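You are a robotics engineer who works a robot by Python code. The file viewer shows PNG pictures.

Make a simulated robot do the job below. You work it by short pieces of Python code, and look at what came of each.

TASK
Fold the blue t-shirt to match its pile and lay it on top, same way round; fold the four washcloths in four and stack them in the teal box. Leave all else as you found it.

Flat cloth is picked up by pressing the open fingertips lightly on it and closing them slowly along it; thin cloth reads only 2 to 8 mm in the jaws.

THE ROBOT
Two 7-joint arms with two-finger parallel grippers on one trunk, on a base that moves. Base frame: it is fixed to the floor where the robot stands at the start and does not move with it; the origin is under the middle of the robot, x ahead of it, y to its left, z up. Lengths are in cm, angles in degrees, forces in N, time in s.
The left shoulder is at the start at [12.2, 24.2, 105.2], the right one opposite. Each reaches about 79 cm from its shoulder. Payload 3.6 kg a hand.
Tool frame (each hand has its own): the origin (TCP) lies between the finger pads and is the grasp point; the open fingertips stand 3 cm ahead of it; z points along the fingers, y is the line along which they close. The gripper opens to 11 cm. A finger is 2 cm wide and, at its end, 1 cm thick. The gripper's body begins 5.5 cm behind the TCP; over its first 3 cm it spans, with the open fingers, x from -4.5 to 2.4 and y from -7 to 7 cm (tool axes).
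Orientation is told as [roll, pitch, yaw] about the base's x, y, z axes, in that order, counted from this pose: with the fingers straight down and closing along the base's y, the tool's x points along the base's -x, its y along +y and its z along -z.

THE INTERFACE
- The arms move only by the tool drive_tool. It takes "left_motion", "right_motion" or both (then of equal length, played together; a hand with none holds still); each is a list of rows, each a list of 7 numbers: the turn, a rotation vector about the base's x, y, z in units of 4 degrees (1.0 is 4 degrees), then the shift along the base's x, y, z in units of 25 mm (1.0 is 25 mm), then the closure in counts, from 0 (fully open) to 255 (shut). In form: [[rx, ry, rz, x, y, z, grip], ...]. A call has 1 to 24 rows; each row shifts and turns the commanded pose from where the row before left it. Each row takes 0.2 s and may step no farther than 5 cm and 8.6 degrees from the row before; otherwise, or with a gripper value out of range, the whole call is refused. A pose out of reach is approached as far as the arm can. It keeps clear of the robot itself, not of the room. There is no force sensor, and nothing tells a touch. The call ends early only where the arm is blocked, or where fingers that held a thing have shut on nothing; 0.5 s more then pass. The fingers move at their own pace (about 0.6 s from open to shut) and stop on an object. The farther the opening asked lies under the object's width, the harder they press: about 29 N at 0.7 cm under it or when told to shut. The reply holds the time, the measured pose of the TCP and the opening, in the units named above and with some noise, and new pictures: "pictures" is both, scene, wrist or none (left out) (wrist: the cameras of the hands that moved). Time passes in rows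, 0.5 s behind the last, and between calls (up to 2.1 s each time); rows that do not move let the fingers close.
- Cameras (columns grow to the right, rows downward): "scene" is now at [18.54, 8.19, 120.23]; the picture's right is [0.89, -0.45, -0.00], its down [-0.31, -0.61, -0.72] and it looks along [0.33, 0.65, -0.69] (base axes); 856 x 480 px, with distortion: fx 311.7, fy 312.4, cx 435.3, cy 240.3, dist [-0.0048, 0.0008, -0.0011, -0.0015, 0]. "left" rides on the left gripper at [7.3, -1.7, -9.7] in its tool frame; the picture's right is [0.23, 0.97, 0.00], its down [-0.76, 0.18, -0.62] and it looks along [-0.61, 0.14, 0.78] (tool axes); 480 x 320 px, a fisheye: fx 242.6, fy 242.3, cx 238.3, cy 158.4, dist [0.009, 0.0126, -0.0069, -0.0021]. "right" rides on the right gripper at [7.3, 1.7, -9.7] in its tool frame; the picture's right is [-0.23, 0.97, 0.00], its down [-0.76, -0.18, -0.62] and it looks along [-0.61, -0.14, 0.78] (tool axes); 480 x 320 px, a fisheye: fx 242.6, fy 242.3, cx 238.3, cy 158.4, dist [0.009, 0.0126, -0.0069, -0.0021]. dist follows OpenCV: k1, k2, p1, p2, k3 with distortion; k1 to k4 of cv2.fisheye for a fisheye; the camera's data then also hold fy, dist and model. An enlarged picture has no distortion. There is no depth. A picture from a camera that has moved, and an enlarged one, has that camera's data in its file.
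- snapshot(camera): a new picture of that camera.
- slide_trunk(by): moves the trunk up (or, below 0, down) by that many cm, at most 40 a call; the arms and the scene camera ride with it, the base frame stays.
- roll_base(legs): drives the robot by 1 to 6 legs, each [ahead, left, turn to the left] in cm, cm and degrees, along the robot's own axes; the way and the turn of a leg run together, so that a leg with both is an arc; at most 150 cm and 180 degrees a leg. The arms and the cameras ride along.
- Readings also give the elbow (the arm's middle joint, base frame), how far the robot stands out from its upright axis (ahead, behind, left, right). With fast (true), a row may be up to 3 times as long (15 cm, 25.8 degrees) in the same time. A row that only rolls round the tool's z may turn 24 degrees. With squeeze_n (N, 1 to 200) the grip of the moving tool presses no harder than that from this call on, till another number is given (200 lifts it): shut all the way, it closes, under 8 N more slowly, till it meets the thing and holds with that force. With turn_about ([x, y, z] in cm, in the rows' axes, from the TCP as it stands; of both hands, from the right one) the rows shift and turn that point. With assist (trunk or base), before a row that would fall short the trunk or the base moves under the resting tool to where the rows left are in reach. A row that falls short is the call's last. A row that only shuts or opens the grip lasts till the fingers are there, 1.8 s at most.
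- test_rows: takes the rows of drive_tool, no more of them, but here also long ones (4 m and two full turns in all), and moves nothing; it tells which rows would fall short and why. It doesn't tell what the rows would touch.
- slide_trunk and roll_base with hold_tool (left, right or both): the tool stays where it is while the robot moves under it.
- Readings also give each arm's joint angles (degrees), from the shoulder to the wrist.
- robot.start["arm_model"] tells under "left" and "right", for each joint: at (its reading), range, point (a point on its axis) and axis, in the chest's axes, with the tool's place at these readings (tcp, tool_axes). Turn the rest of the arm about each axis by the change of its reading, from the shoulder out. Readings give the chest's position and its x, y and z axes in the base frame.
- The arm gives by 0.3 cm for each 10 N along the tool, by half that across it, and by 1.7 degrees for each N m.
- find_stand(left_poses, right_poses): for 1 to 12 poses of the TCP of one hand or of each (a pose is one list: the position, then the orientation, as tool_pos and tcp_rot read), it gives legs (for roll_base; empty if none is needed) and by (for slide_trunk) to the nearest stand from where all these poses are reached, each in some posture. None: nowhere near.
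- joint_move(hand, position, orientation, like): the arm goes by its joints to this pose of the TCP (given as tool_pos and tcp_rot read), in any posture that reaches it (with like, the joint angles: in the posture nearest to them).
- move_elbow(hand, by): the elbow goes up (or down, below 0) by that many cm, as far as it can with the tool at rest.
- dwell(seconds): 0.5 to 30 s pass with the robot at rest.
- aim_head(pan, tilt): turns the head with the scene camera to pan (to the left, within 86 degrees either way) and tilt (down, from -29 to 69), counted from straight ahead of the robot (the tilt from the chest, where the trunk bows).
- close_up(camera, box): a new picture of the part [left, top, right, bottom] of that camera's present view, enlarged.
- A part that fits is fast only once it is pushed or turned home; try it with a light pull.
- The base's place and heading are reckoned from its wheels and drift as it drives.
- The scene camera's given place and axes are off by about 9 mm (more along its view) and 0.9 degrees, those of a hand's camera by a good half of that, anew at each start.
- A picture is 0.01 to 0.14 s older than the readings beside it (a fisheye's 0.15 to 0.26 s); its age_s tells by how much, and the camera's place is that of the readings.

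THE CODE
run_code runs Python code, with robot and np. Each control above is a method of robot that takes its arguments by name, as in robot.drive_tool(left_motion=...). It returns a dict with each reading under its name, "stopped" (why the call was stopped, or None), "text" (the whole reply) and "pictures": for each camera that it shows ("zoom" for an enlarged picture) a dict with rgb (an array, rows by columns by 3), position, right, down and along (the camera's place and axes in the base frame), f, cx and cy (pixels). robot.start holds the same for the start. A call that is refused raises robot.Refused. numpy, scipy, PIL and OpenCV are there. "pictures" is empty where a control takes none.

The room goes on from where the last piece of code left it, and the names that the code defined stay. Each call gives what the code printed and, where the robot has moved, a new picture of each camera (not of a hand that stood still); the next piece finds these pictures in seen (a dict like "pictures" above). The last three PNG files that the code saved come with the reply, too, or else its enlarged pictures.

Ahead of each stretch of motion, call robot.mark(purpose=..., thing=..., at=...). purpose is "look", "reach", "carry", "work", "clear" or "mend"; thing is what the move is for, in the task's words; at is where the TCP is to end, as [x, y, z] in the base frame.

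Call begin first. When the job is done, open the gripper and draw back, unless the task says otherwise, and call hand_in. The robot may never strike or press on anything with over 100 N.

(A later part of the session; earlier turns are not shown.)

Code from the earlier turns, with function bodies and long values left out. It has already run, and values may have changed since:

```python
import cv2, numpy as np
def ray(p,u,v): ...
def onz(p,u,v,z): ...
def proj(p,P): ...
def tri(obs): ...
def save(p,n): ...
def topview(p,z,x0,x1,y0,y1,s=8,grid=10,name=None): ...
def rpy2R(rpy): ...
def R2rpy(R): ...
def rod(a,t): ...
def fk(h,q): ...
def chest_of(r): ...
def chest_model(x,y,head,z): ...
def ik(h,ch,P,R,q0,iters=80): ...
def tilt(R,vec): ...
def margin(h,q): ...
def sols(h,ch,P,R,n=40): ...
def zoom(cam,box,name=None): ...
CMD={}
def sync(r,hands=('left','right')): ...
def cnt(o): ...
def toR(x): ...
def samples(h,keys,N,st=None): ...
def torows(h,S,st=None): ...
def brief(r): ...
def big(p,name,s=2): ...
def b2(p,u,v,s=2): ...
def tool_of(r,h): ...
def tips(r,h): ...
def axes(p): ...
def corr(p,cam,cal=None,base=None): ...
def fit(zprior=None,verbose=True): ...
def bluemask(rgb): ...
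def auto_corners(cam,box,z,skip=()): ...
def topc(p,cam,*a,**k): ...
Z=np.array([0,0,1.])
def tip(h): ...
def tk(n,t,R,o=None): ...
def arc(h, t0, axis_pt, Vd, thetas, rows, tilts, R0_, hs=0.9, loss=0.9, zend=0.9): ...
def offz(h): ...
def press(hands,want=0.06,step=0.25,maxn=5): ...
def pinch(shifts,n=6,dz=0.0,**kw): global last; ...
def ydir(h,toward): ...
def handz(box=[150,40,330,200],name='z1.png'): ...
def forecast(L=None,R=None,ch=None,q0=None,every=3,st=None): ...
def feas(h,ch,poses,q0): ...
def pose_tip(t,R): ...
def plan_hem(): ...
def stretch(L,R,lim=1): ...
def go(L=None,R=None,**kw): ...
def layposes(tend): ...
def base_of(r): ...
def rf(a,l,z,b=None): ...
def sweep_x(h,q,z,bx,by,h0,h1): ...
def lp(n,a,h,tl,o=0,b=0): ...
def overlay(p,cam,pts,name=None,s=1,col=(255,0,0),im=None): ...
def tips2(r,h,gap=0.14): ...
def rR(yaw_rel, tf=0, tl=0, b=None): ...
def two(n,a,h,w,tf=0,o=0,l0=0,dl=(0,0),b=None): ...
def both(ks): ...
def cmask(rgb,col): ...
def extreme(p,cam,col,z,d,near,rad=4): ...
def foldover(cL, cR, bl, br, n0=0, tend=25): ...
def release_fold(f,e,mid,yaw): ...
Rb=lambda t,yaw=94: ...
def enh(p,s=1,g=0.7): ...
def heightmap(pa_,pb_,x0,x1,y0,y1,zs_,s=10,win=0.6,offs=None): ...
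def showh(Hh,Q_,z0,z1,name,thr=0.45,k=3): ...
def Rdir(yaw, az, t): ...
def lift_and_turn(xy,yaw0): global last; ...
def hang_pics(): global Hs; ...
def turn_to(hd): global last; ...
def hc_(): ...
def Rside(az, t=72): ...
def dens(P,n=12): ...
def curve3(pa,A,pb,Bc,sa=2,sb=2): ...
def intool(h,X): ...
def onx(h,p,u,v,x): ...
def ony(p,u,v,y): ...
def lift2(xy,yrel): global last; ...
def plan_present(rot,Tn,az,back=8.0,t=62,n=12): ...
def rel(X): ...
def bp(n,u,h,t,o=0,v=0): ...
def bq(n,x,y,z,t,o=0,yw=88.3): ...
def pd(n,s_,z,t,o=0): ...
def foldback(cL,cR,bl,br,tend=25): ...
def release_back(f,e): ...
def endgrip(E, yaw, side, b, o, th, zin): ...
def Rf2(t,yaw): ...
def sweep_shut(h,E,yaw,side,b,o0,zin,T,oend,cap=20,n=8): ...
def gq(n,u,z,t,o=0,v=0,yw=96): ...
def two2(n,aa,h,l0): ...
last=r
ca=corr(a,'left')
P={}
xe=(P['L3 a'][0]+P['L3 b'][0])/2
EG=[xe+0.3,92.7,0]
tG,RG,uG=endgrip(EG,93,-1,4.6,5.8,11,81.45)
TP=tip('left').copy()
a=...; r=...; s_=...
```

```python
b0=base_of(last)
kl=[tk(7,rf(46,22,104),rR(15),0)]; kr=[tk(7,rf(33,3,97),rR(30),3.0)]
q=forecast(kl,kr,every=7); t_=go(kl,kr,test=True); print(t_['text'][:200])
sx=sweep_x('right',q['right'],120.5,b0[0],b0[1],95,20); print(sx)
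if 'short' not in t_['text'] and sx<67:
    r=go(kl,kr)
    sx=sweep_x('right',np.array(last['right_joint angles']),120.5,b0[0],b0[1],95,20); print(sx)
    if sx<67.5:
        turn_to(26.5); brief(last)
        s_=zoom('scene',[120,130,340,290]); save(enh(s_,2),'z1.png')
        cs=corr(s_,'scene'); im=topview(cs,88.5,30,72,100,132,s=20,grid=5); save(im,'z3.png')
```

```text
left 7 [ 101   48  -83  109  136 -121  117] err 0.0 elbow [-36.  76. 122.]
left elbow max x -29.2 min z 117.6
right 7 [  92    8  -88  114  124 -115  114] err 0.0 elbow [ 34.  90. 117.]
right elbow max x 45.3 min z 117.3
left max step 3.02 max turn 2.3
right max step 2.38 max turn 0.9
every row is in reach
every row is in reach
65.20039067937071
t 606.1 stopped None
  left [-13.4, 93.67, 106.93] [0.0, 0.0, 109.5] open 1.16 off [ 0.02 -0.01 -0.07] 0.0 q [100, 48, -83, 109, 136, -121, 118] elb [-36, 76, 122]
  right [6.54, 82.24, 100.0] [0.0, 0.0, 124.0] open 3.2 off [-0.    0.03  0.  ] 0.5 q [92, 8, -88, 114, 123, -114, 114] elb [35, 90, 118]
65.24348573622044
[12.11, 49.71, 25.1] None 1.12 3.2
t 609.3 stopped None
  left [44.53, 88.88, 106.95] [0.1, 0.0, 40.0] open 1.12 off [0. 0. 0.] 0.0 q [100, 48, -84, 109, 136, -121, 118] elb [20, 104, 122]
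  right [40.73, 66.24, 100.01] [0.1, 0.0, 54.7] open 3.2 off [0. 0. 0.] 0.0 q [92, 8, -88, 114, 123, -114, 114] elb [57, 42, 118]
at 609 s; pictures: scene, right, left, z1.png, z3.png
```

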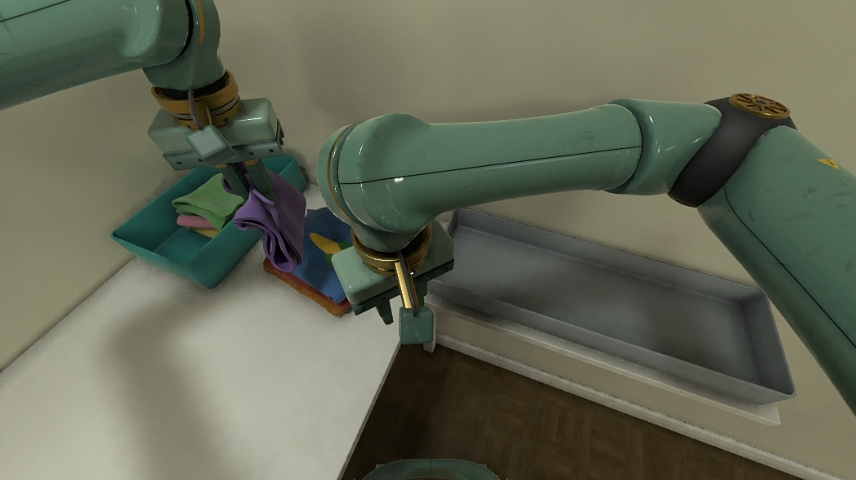

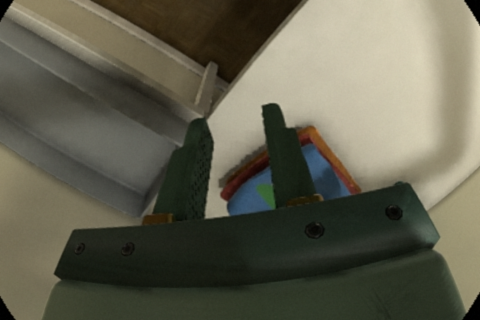

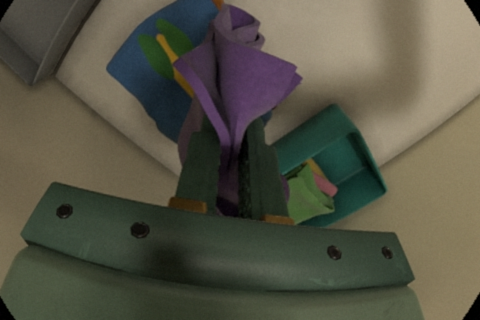

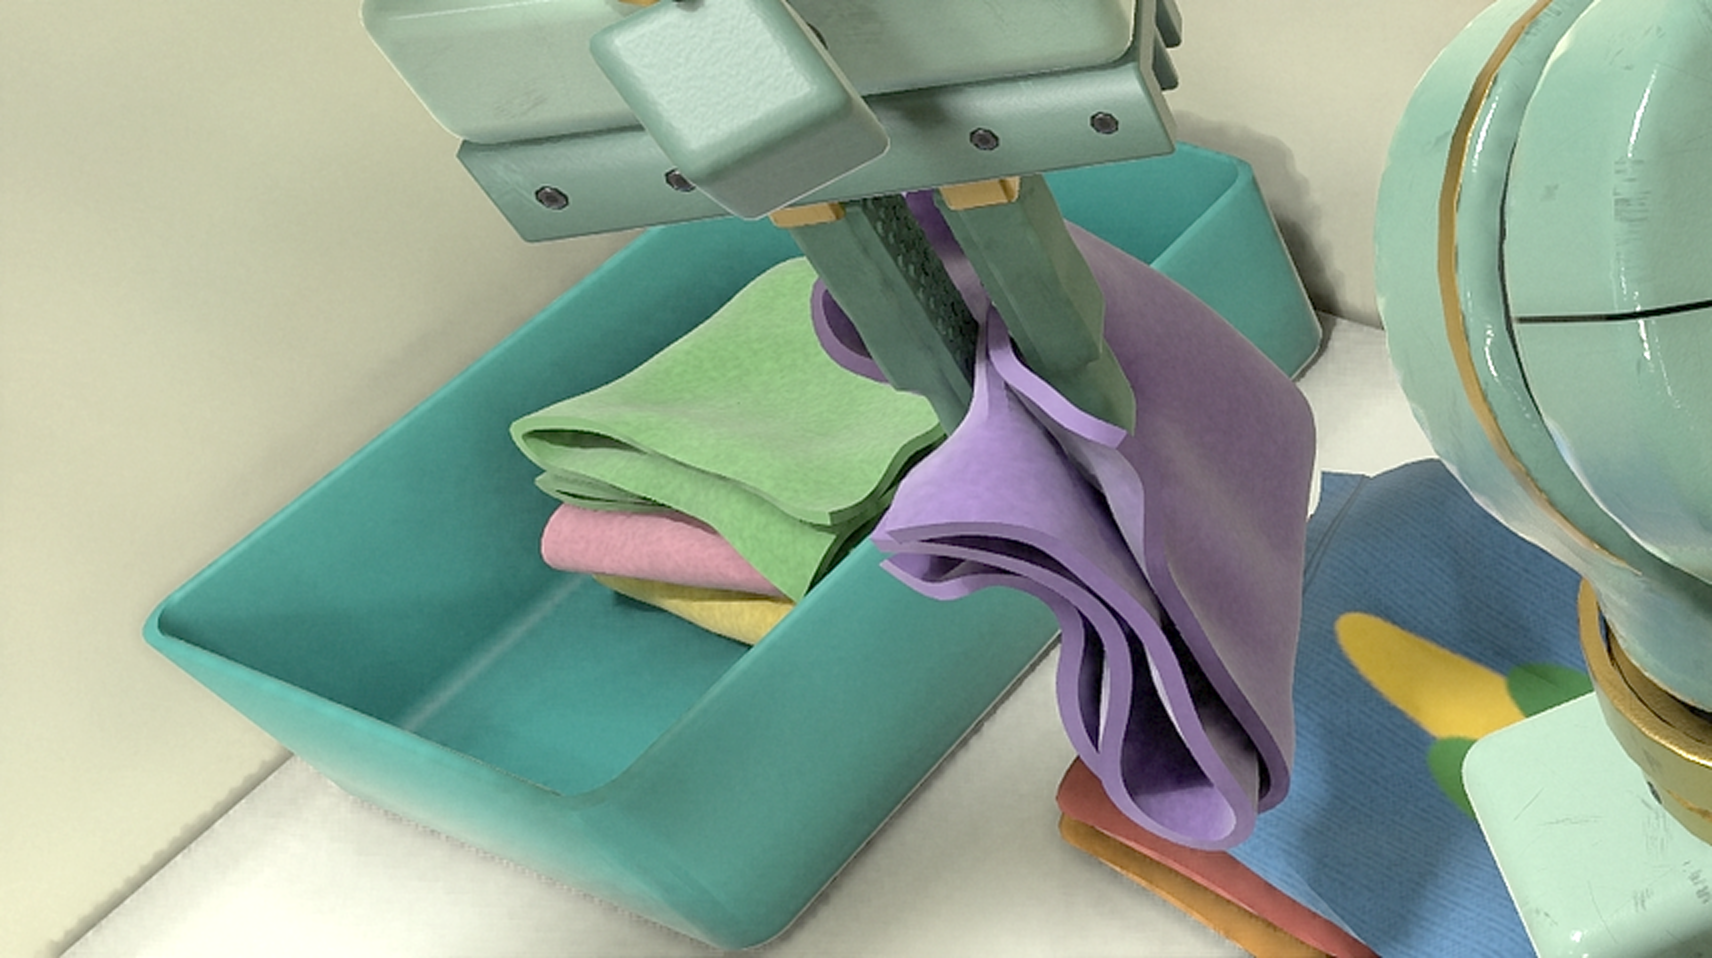

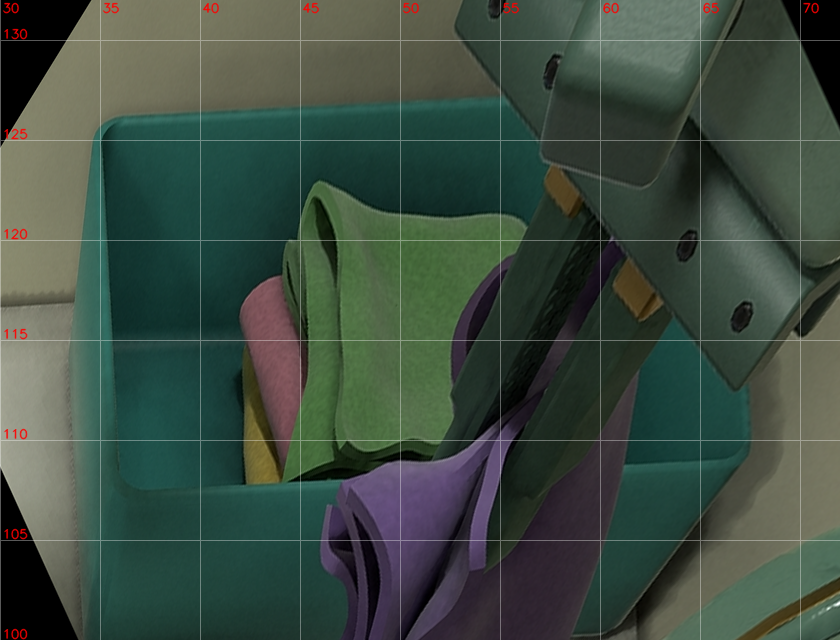

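```python
Uu=np.array([np.cos(np.radians(4)),np.sin(np.radians(4)),0]); Vv=np.cross(Z,Uu); TF=np.array([50.0,116.0,0])
def gq(n,u,z,t,o=0,v=0,yw=94): return tk(n,TF+u*Uu+v*Vv+z*Z,Rb(t,yw),o)
kl=[tk(6,[49,104.5,104],Rb(12,68),0),gq(13,6.0,99.2,31)]
rest=[gq(16,6.4,95.6,32),gq(19,3.6,94.2,26),gq(22,1.3,91.8,19),gq(25,0,89.4,15),gq(29,-2.6,89.6,3,6.0)]
q=forecast(kl+rest,None,every=4); t_=go(kl,None,test=True); print(t_['text'][:300])
robot.mark(purpose='carry',thing='purple washcloth',at=[49.2,116,92.3])
if 'short' not in t_['text']:
    r=go(kl,None)
    a=zoom('left',[90,10,370,230]); save(enh(a,2),'z2.png')
    s_=zoom('scene',[130,110,320,260]); save(enh(s_,2),'z1.png')
```

```text
left 4 [  96   55  -78   95  129 -114  111] err 0.0 elbow [ 16. 105. 120.]
left 8 [  91   54  -72   75  119 -101  102] err 0.0 elbow [ 17. 105. 119.]
left 12 [ 85  50 -68  59 108 -81  95] err 0.0 elbow [ 18. 104. 117.]
left 16 [ 79  50 -67  58 104 -71  92] err 0.0 elbow [ 18. 104. 115.]
left 20 [ 79  52 -70  60 106 -78  97] err 0.0 elbow [ 17. 104. 115.]
left 24 [ 78  50 -72  57 107 -82  98] err 0.0 elbow [ 18. 104. 114.]
left 28 [ 81  47 -76  52 110 -96 102] err 0.0 elbow [ 20. 103. 115.]
left 29 [ 82  46 -77  50 111 -98 103] err 0.0 elbow [ 21. 103. 115.]
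left elbow max x 20.6 min z 113.8
left max step 3.63 max turn 5.9
every row is in reach
every row is in reach
t 613.3 stopped None
  left [54.48, 116.35, 101.74] [-31.0, -0.1, 93.8] open 1.1 off [ 0.04  0.04 -0.03] 0.2 q [84, 50, -68, 59, 106, -77, 96] elb [18, 104, 116]
  right [40.69, 66.29, 99.99] [0.0, 0.0, 54.7] open 3.2 off [-0.04  0.05 -0.02] 0.1 q [92, 8, -88, 114, 123, -114, 114] elb [57, 43, 118]
at 614 s; pictures: scene, left, z2.png, z1.png
```

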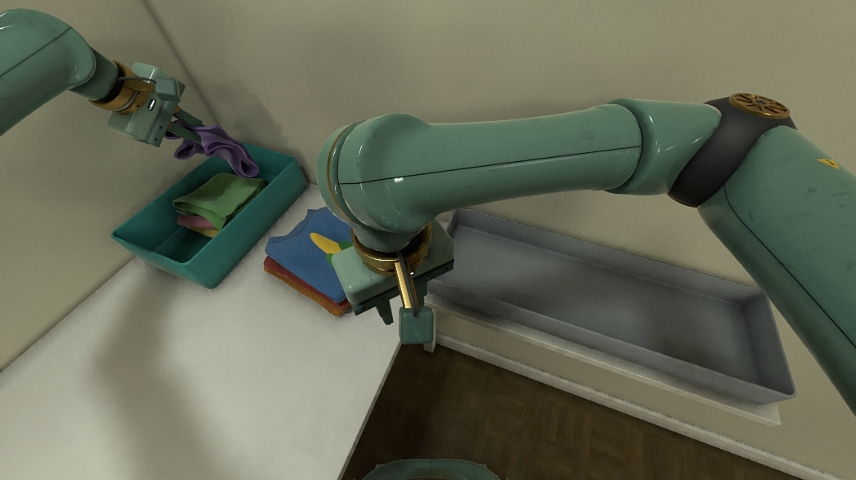

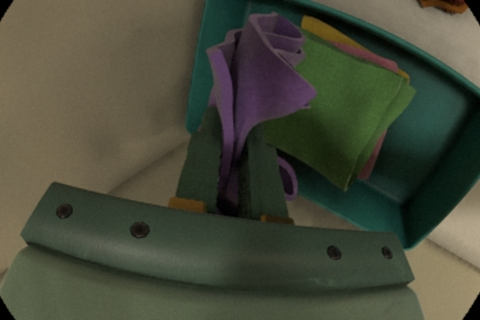

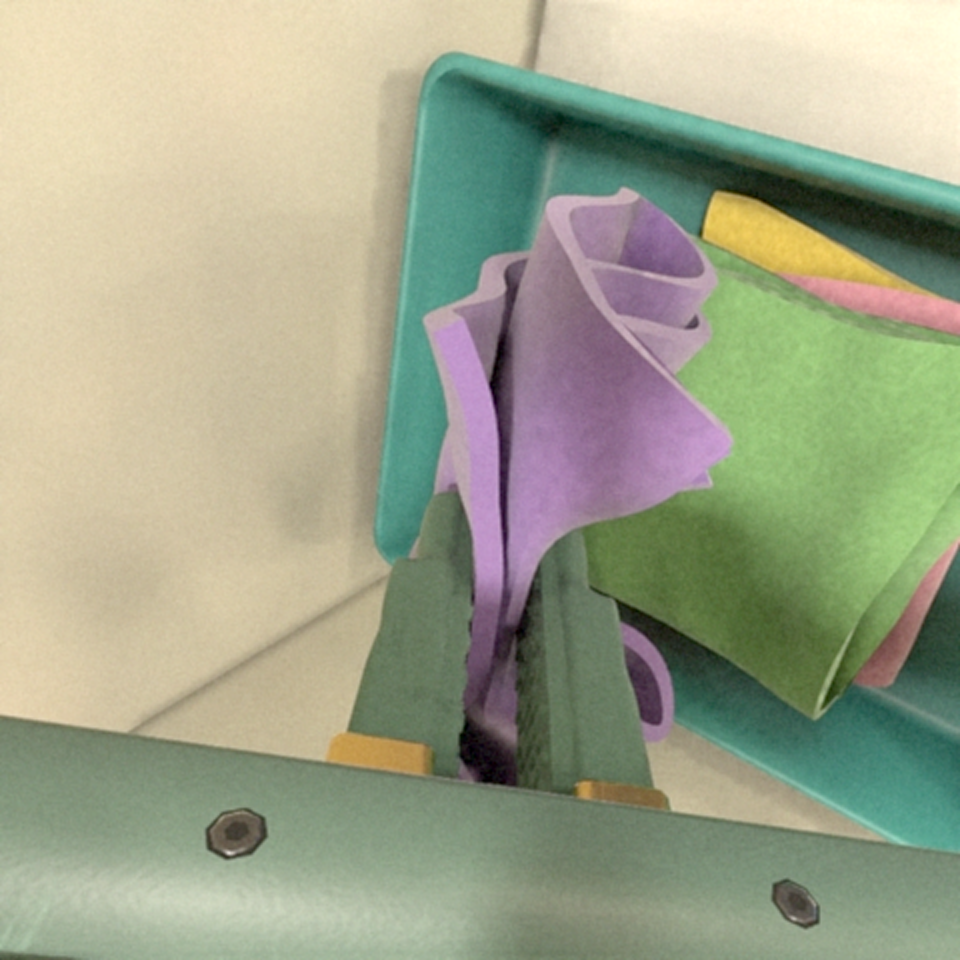

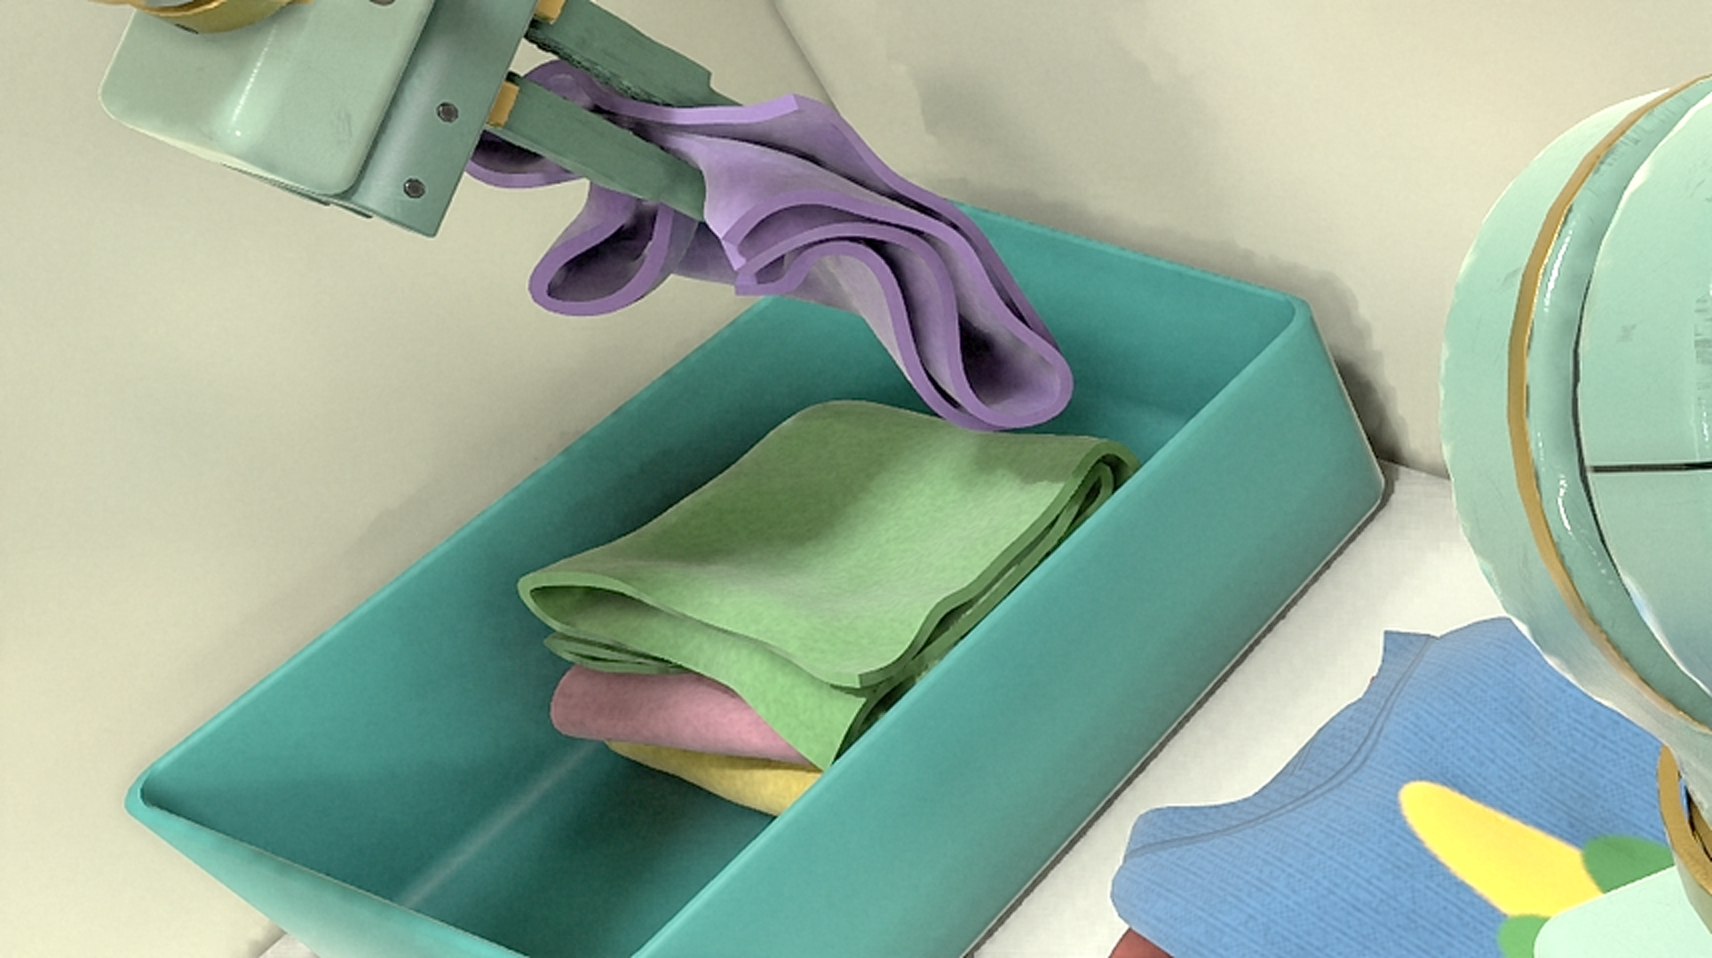

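```python
ca,cs=corr(a,'left'),corr(s_,'scene')
for nm,ua,us in (('flap L3',(728,437),(728,240)),('flap L1',(710,484),(738,292)),('top corner',(448,322),(797,103)),('loop centre',(665,250),(1010,385)),('far tube',(662,728),(540,290)),('green far-left',(817,712),(522,585))):
    X,e=tri([b2(ca,*ua),b2(cs,*us)]); print(nm,np.round(X,1),e)
Lp=curve3(ca,[(555,200),(625,190),(665,215),(705,255),(715,285)],cs,[(900,215),(960,250),(1010,320),(1065,365),(1068,405),(1030,425),(985,422),(955,385),(948,300)])
ls=corr(seen['left'],'left'); im=topview(ls,87,35,68,104,130,s=25,grid=5); save(enh({'rgb':im}),'z3.png')
```

```text
flap L3 [ 52.4 111.9 100.3] [0.05, 0.05]
flap L1 [ 52.6 113.6  97.9] [0.01, 0.01]
top corner [ 56.1 111.5 102.6] [0.08, 0.08]
loop centre [ 56.9 110.8  92.3] [0.15, 0.15]
far tube [ 50.8 120.3  97.1] [0.0, 0.0]
green far-left [ 46.  123.5  87.8] [0.21, 0.21]
(555, 200) [ 57.5 110.2  97.3] 0.26 12
(625, 190) [ 57.1 109.7  95.8] 0.01 20
(665, 215) [ 57.8 110.2  91. ] 0.01 47
(705, 255) [ 55.4 110.4  94.6] 0.0 88
(715, 285) [ 55.4 111.   92.8] 0.0 80
at 614 s; pictures: z3.png
```

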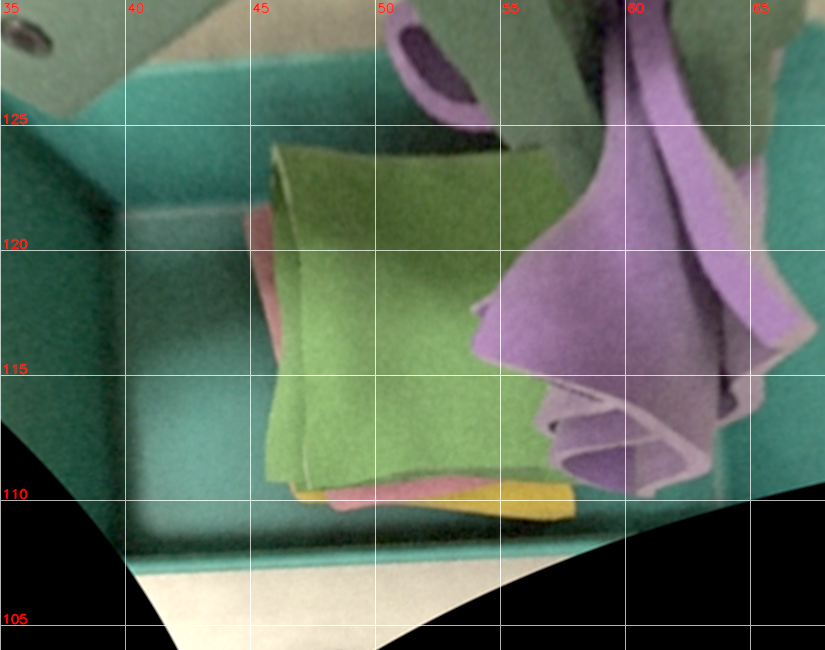

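```python
print([np.round(ony(*b2(cs,700,278),y),1) for y in (119,121,123)],[np.round(ony(*b2(cs,860,318),y),1) for y in (114,116,118)])
TF=np.array([50.0,116.2,0])
kl=[gq(3,6.5,96.8,31),gq(5,6.3,95.4,31),gq(8,3.6,94.1,25),gq(11,1.3,91.9,18)]
t_=go(kl,None,test=True); print(t_['text'][:200])
if 'short' not in t_['text']:
    r=go(kl,None)
    a=zoom('left',[90,0,370,230]); save(enh(a,2),'z2.png')
    s_=zoom('scene',[140,130,300,260]); save(enh(s_,2),'z1.png')
```

```text
[array([ 54.3, 119. ,  95.5]), array([ 55.2, 121. ,  94.3]), array([ 56. , 123. ,  93.1])] [array([ 55.4, 114. ,  94.8]), array([ 56.4, 116. ,  93.5]), array([ 57.4, 118. ,  92.1])]
left max step 1.18 max turn 2.6
every row is in reach
every row is in reach
t 616.5 stopped None
  left [50.4, 116.22, 94.74] [-17.8, 0.2, 94.1] open 1.1 off [ 0.03 -0.01 -0.01] 0.3 q [80, 50, -71, 56, 107, -84, 98] elb [18, 104, 114]
  right [40.69, 66.29, 99.99] [0.0, 0.0, 54.7] open 3.2 off [-0.04  0.05 -0.02] 0.1 q [92, 8, -88, 114, 123, -114, 114] elb [57, 43, 118]
at 617 s; pictures: scene, left, z2.png, z1.png
```

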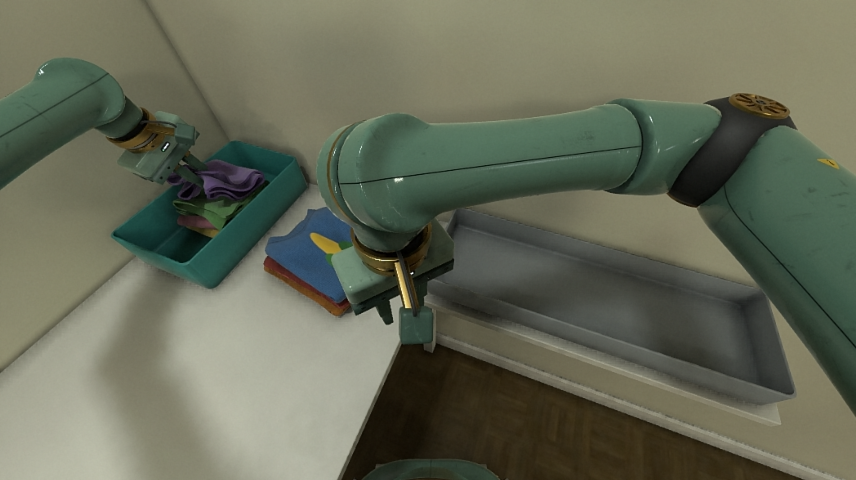

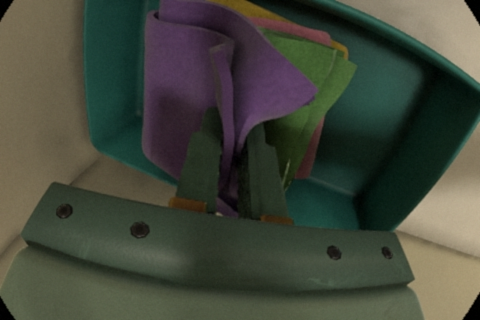

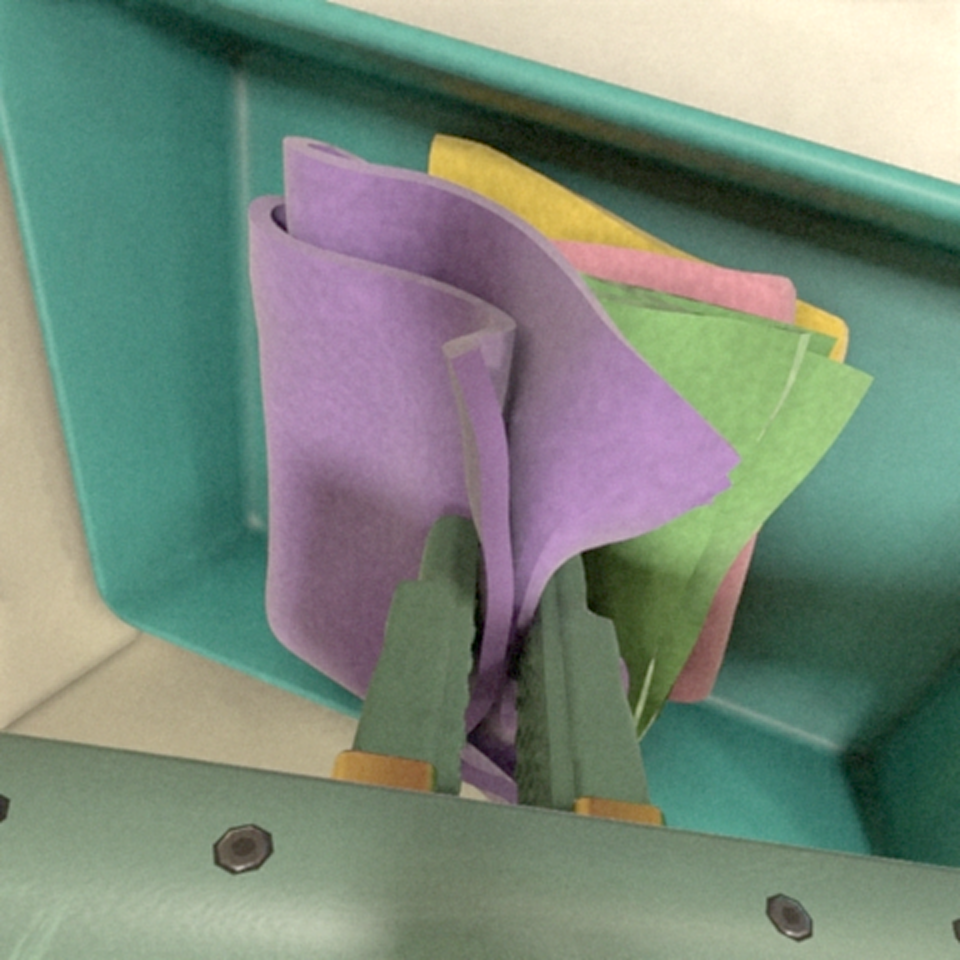

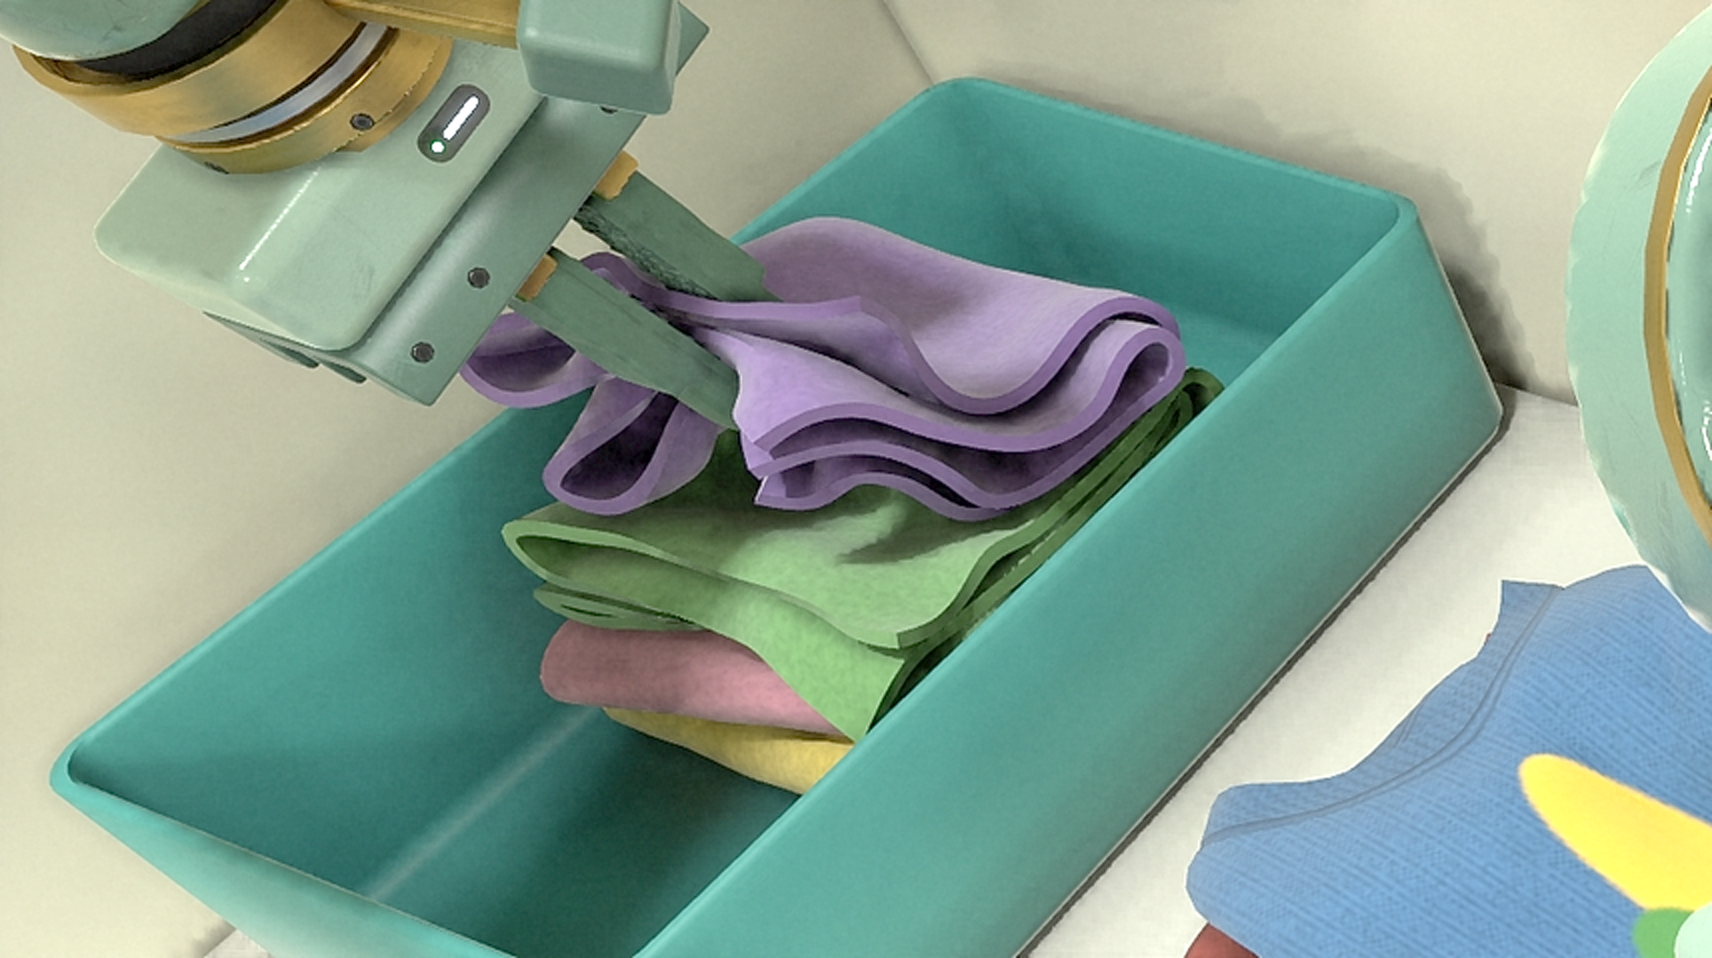

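```python
ca,cs=corr(a,'left'),corr(s_,'scene')
for nm,ua,us in (('nose near out',(252,212),(1160,305)),('nose near in',(286,142),(1172,338)),('flap L3',(735,455),(757,445)),('flap L1',(728,484),(758,500)),('nose far',(270,630),(835,220))):
    X,e=tri([b2(ca,*ua),b2(cs,*us)]); print(nm,np.round(X,1),e)
print('far tube',[np.round(ony(*b2(cs,565,500),y),1) for y in (119,120.5,122)], tip('left'))
```

```text
nose near out [ 59.6 111.8  89.6] [0.08, 0.08]
nose near in [ 58.6 110.3  89.7] [0.16, 0.16]
flap L3 [ 48.  111.6  94. ] [0.03, 0.03]
flap L1 [ 47.6 112.6  92. ] [0.01, 0.01]
nose far [ 58.6 123.7  89.5] [0.09, 0.09]
far tube [array([ 46.1, 119. ,  90.7]), array([ 46.5, 120.5,  89.7]), array([ 47. , 122. ,  88.6])] [ 51.3  116.29  91.9 ]
at 617 s; pictures: none, as the robot has not moved
```

```python
TF=np.array([49.6,116.2,0])
kl=[gq(4,0,89.7,13),gq(5,0,89.65,13),gq(9,-2.7,89.8,2,6.2)]
t_=go(kl,None,test=True); print(t_['text'][:200])
if 'short' not in t_['text']:
    r=go(kl,None)
    a=zoom('left',[50,0,370,240]); save(enh(a,2),'z2.png')
    s_=zoom('scene',[140,130,300,260]); save(enh(s_,2),'z1.png')
```

```text
left max step 0.88 max turn 3.3
every row is in reach
every row is in reach
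t 621.2 stopped None
  left [46.79, 116.03, 92.86] [-2.1, 0.0, 94.0] open 6.21 off [-0.01  0.03  0.06] 0.1 q [82, 46, -76, 50, 111, -100, 104] elb [20, 103, 115]
  right [40.68, 66.29, 99.99] [0.0, 0.0, 54.7] open 3.2 off [-0.05  0.05 -0.02] 0.1 q [92, 8, -88, 114, 123, -114, 114] elb [57, 43, 118]
at 622 s; pictures: scene, left, z2.png, z1.png
```

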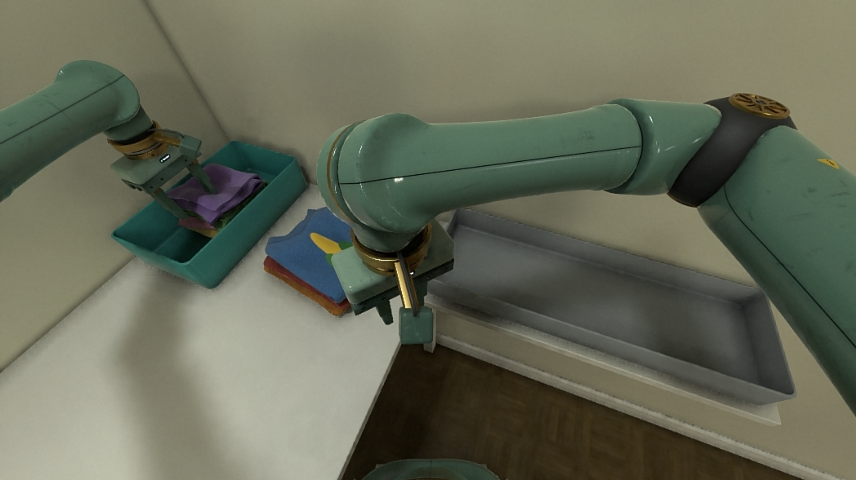

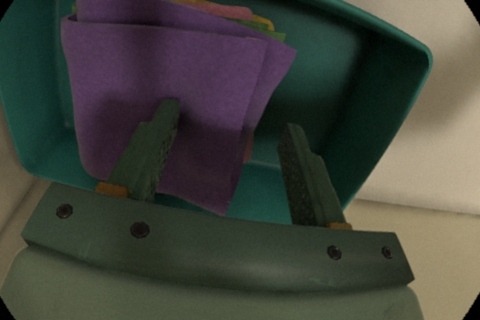

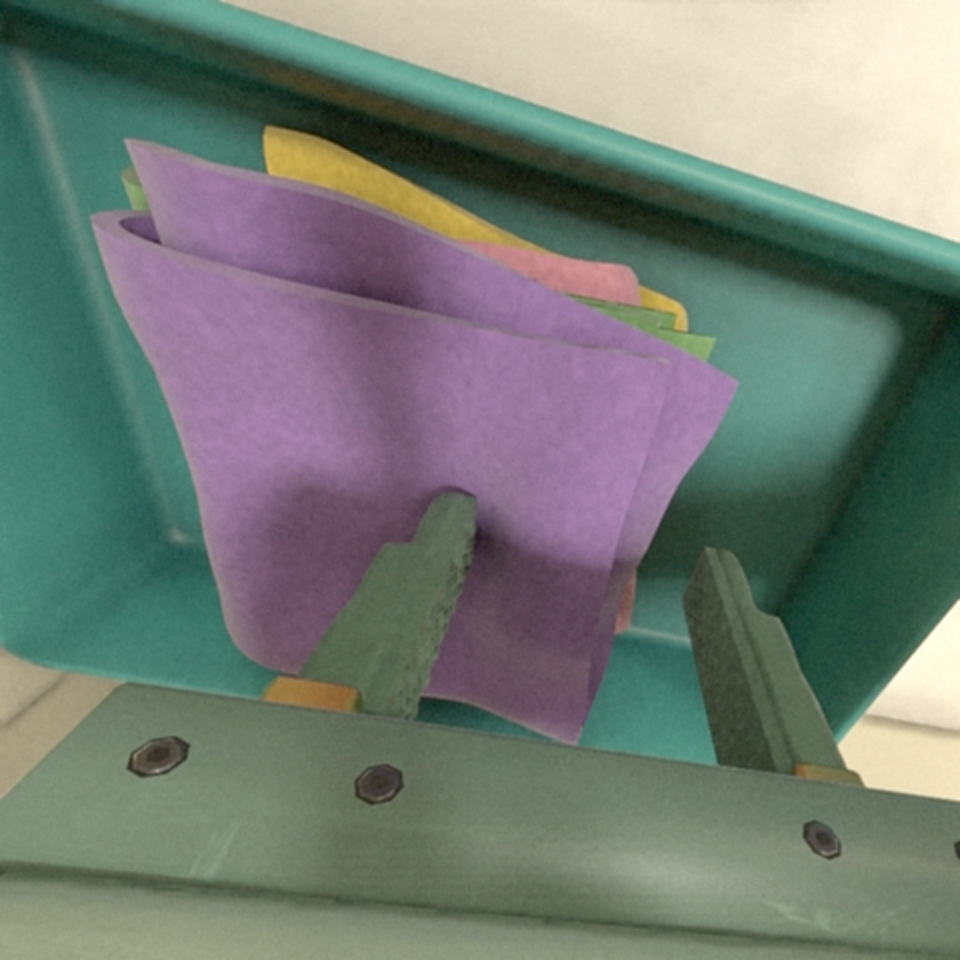

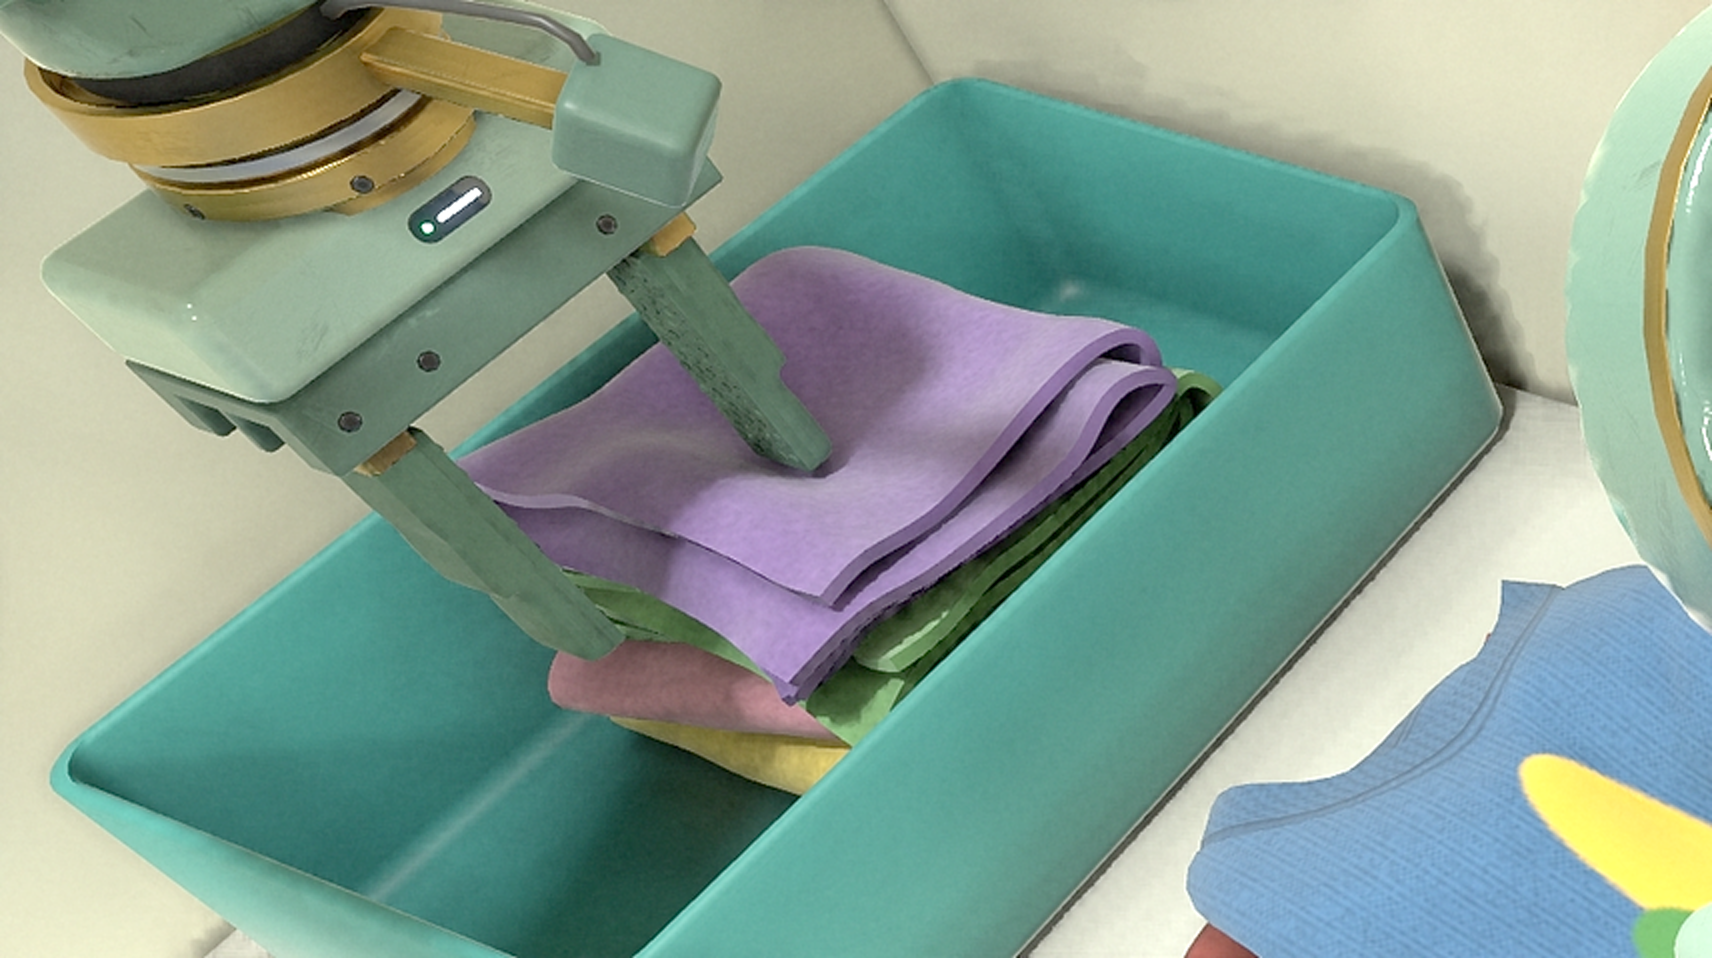

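```python
robot.mark(purpose='clear',thing='purple washcloth',at=[44,106,108])
kl=[tk(4,tip('left')+np.array([-0.2,0,7]),Rb(3,94),6.2),tk(12,[44,106,105],Rb(10,75),6.2)]
r=go(kl,None)
print(r if not isinstance(r,dict) else r.get('stopped'))
```

```text
t 624.2 stopped None
  left [43.46, 106.15, 108.0] [-10.0, -0.2, 75.1] open 6.21 off [-0.04  0.02  0.05] 0.2 q [93, 63, -72, 92, 128, -115, 117] elb [12, 106, 120]
  right [40.67, 66.28, 99.99] [0.1, 0.0, 54.7] open 3.2 off [-0.06  0.04 -0.02] 0.0 q [92, 8, -88, 114, 123, -114, 114] elb [57, 43, 118]
None
at 624 s; pictures: scene, left
```

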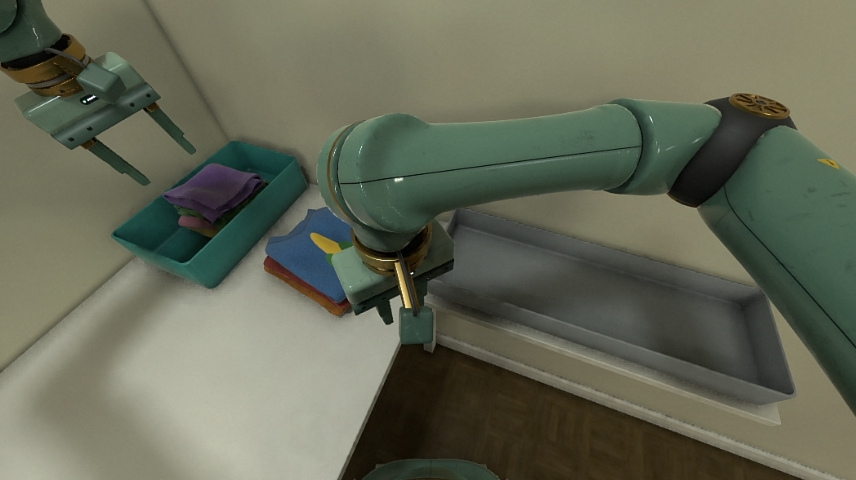

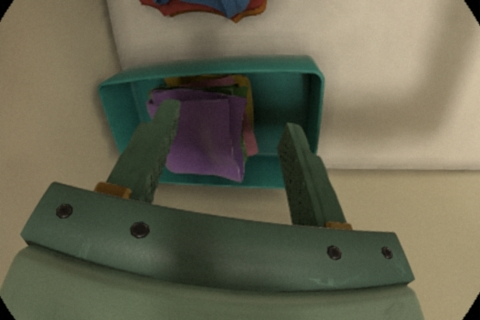

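```python
import PIL.Image as I
a=robot.close_up(camera='scene',box=[140,130,300,260])['pictures']['zoom']['rgb']
b=robot.close_up(camera='left',box=[120,50,290,200])['pictures']['zoom']['rgb']
c=robot.close_up(camera='scene',box=[240,185,400,325])['pictures']['zoom']['rgb']
for n,x in (('a',a),('b',b),('c',c)):
    y=(255*np.clip(x/255.*1.4,0,1)**0.8).astype(np.uint8)
    I.fromarray(y).save('fin_%s.png'%n)
```

```text
at 624 s; pictures: fin_a.png, fin_b.png, fin_c.png
```

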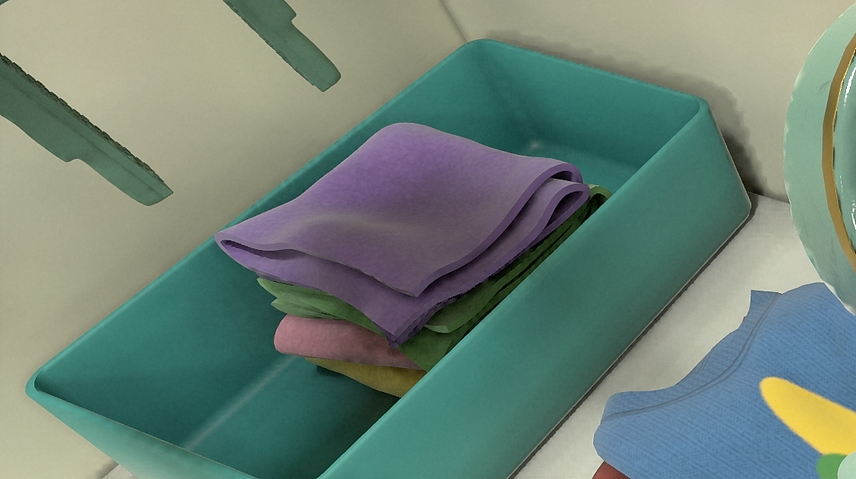

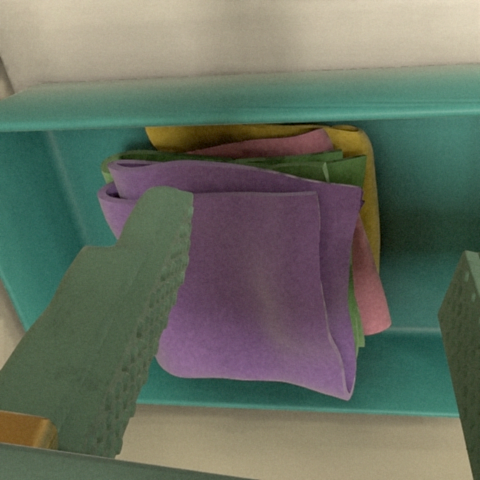

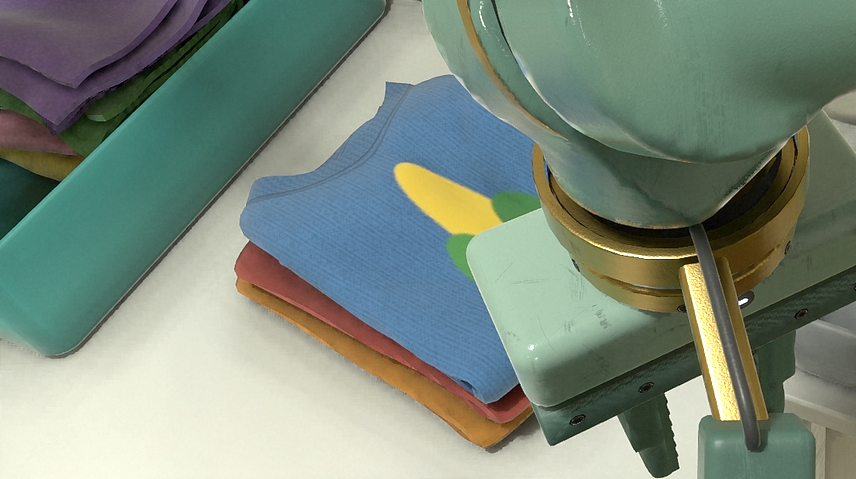

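```python
r=robot.dwell(seconds=2)
a2=robot.close_up(camera='scene',box=[140,130,300,260])['pictures']['zoom']['rgb']
import cv2
g1=cv2.GaussianBlur(a,(0,0),2).astype(float);g2=cv2.GaussianBlur(a2,(0,0),2).astype(float)
d=np.abs(g1-g2).max(2)[110:400,200:620]
print('change in the stack region: mean %.2f max %.1f'%(d.mean(),d.max()))
I.fromarray((255*np.clip(a2/255.*1.4,0,1)**0.8).astype(np.uint8)).save('fin_a2.png')
print(r['text'][:600])
```

```text
change in the stack region: mean 0.77 max 6.0
t: 626.2
left_tool_pos: [43.48, 106.18, 107.96]
left_tcp_rot: [-10.0, -0.1, 75.2]
left_opening: 6.21
left_joint angles: [92.9, 62.9, -72.2, 91.5, 128.3, -115.2, 116.9]
left_elbow: [12.12, 105.61, 120.0]
right_tool_pos: [40.68, 66.28, 99.99]
right_tcp_rot: [0.0, 0.0, 54.7]
right_opening: 3.2
right_joint angles: [92.3, 7.7, -88.1, 113.9, 123.4, -114.0, 113.7]
right_elbow: [57.21, 42.59, 117.71]
trunk travel left (down, up): [-32.0, 44.3]
robot x, y, heading: [12.11, 49.71, 25.1]
stands out: [57.0, 30.0, 58.0, 31.0]
chest position: [16.47, 51.81, 120.62]
chest axes: [[0.8998, 0.4163, -0.1309], [-
at 626 s; pictures: scene, fin_a2.png
```

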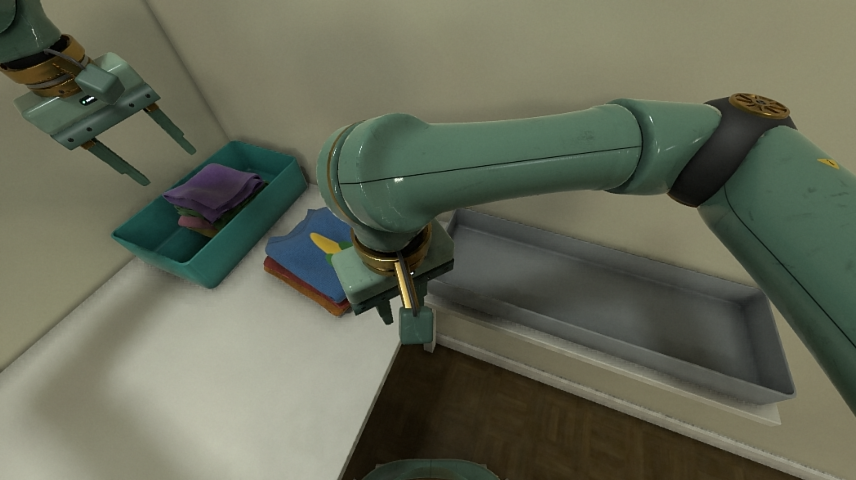

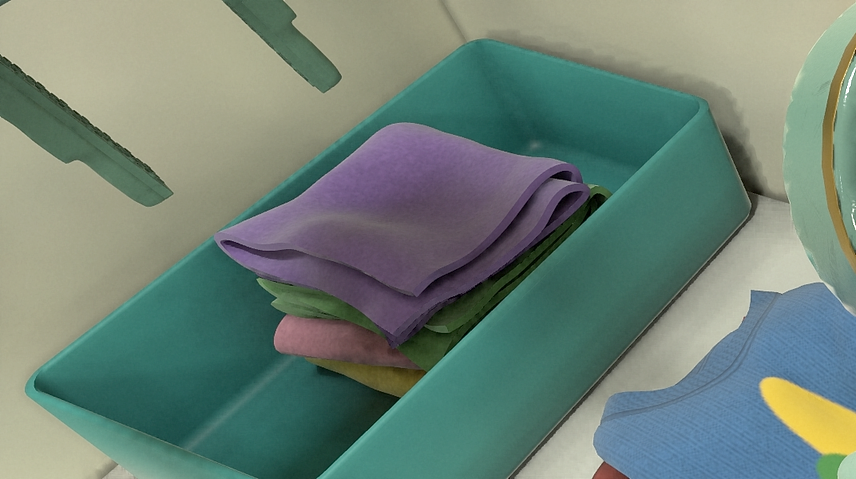

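Request:
hand_in()

```text
Handed in.
```

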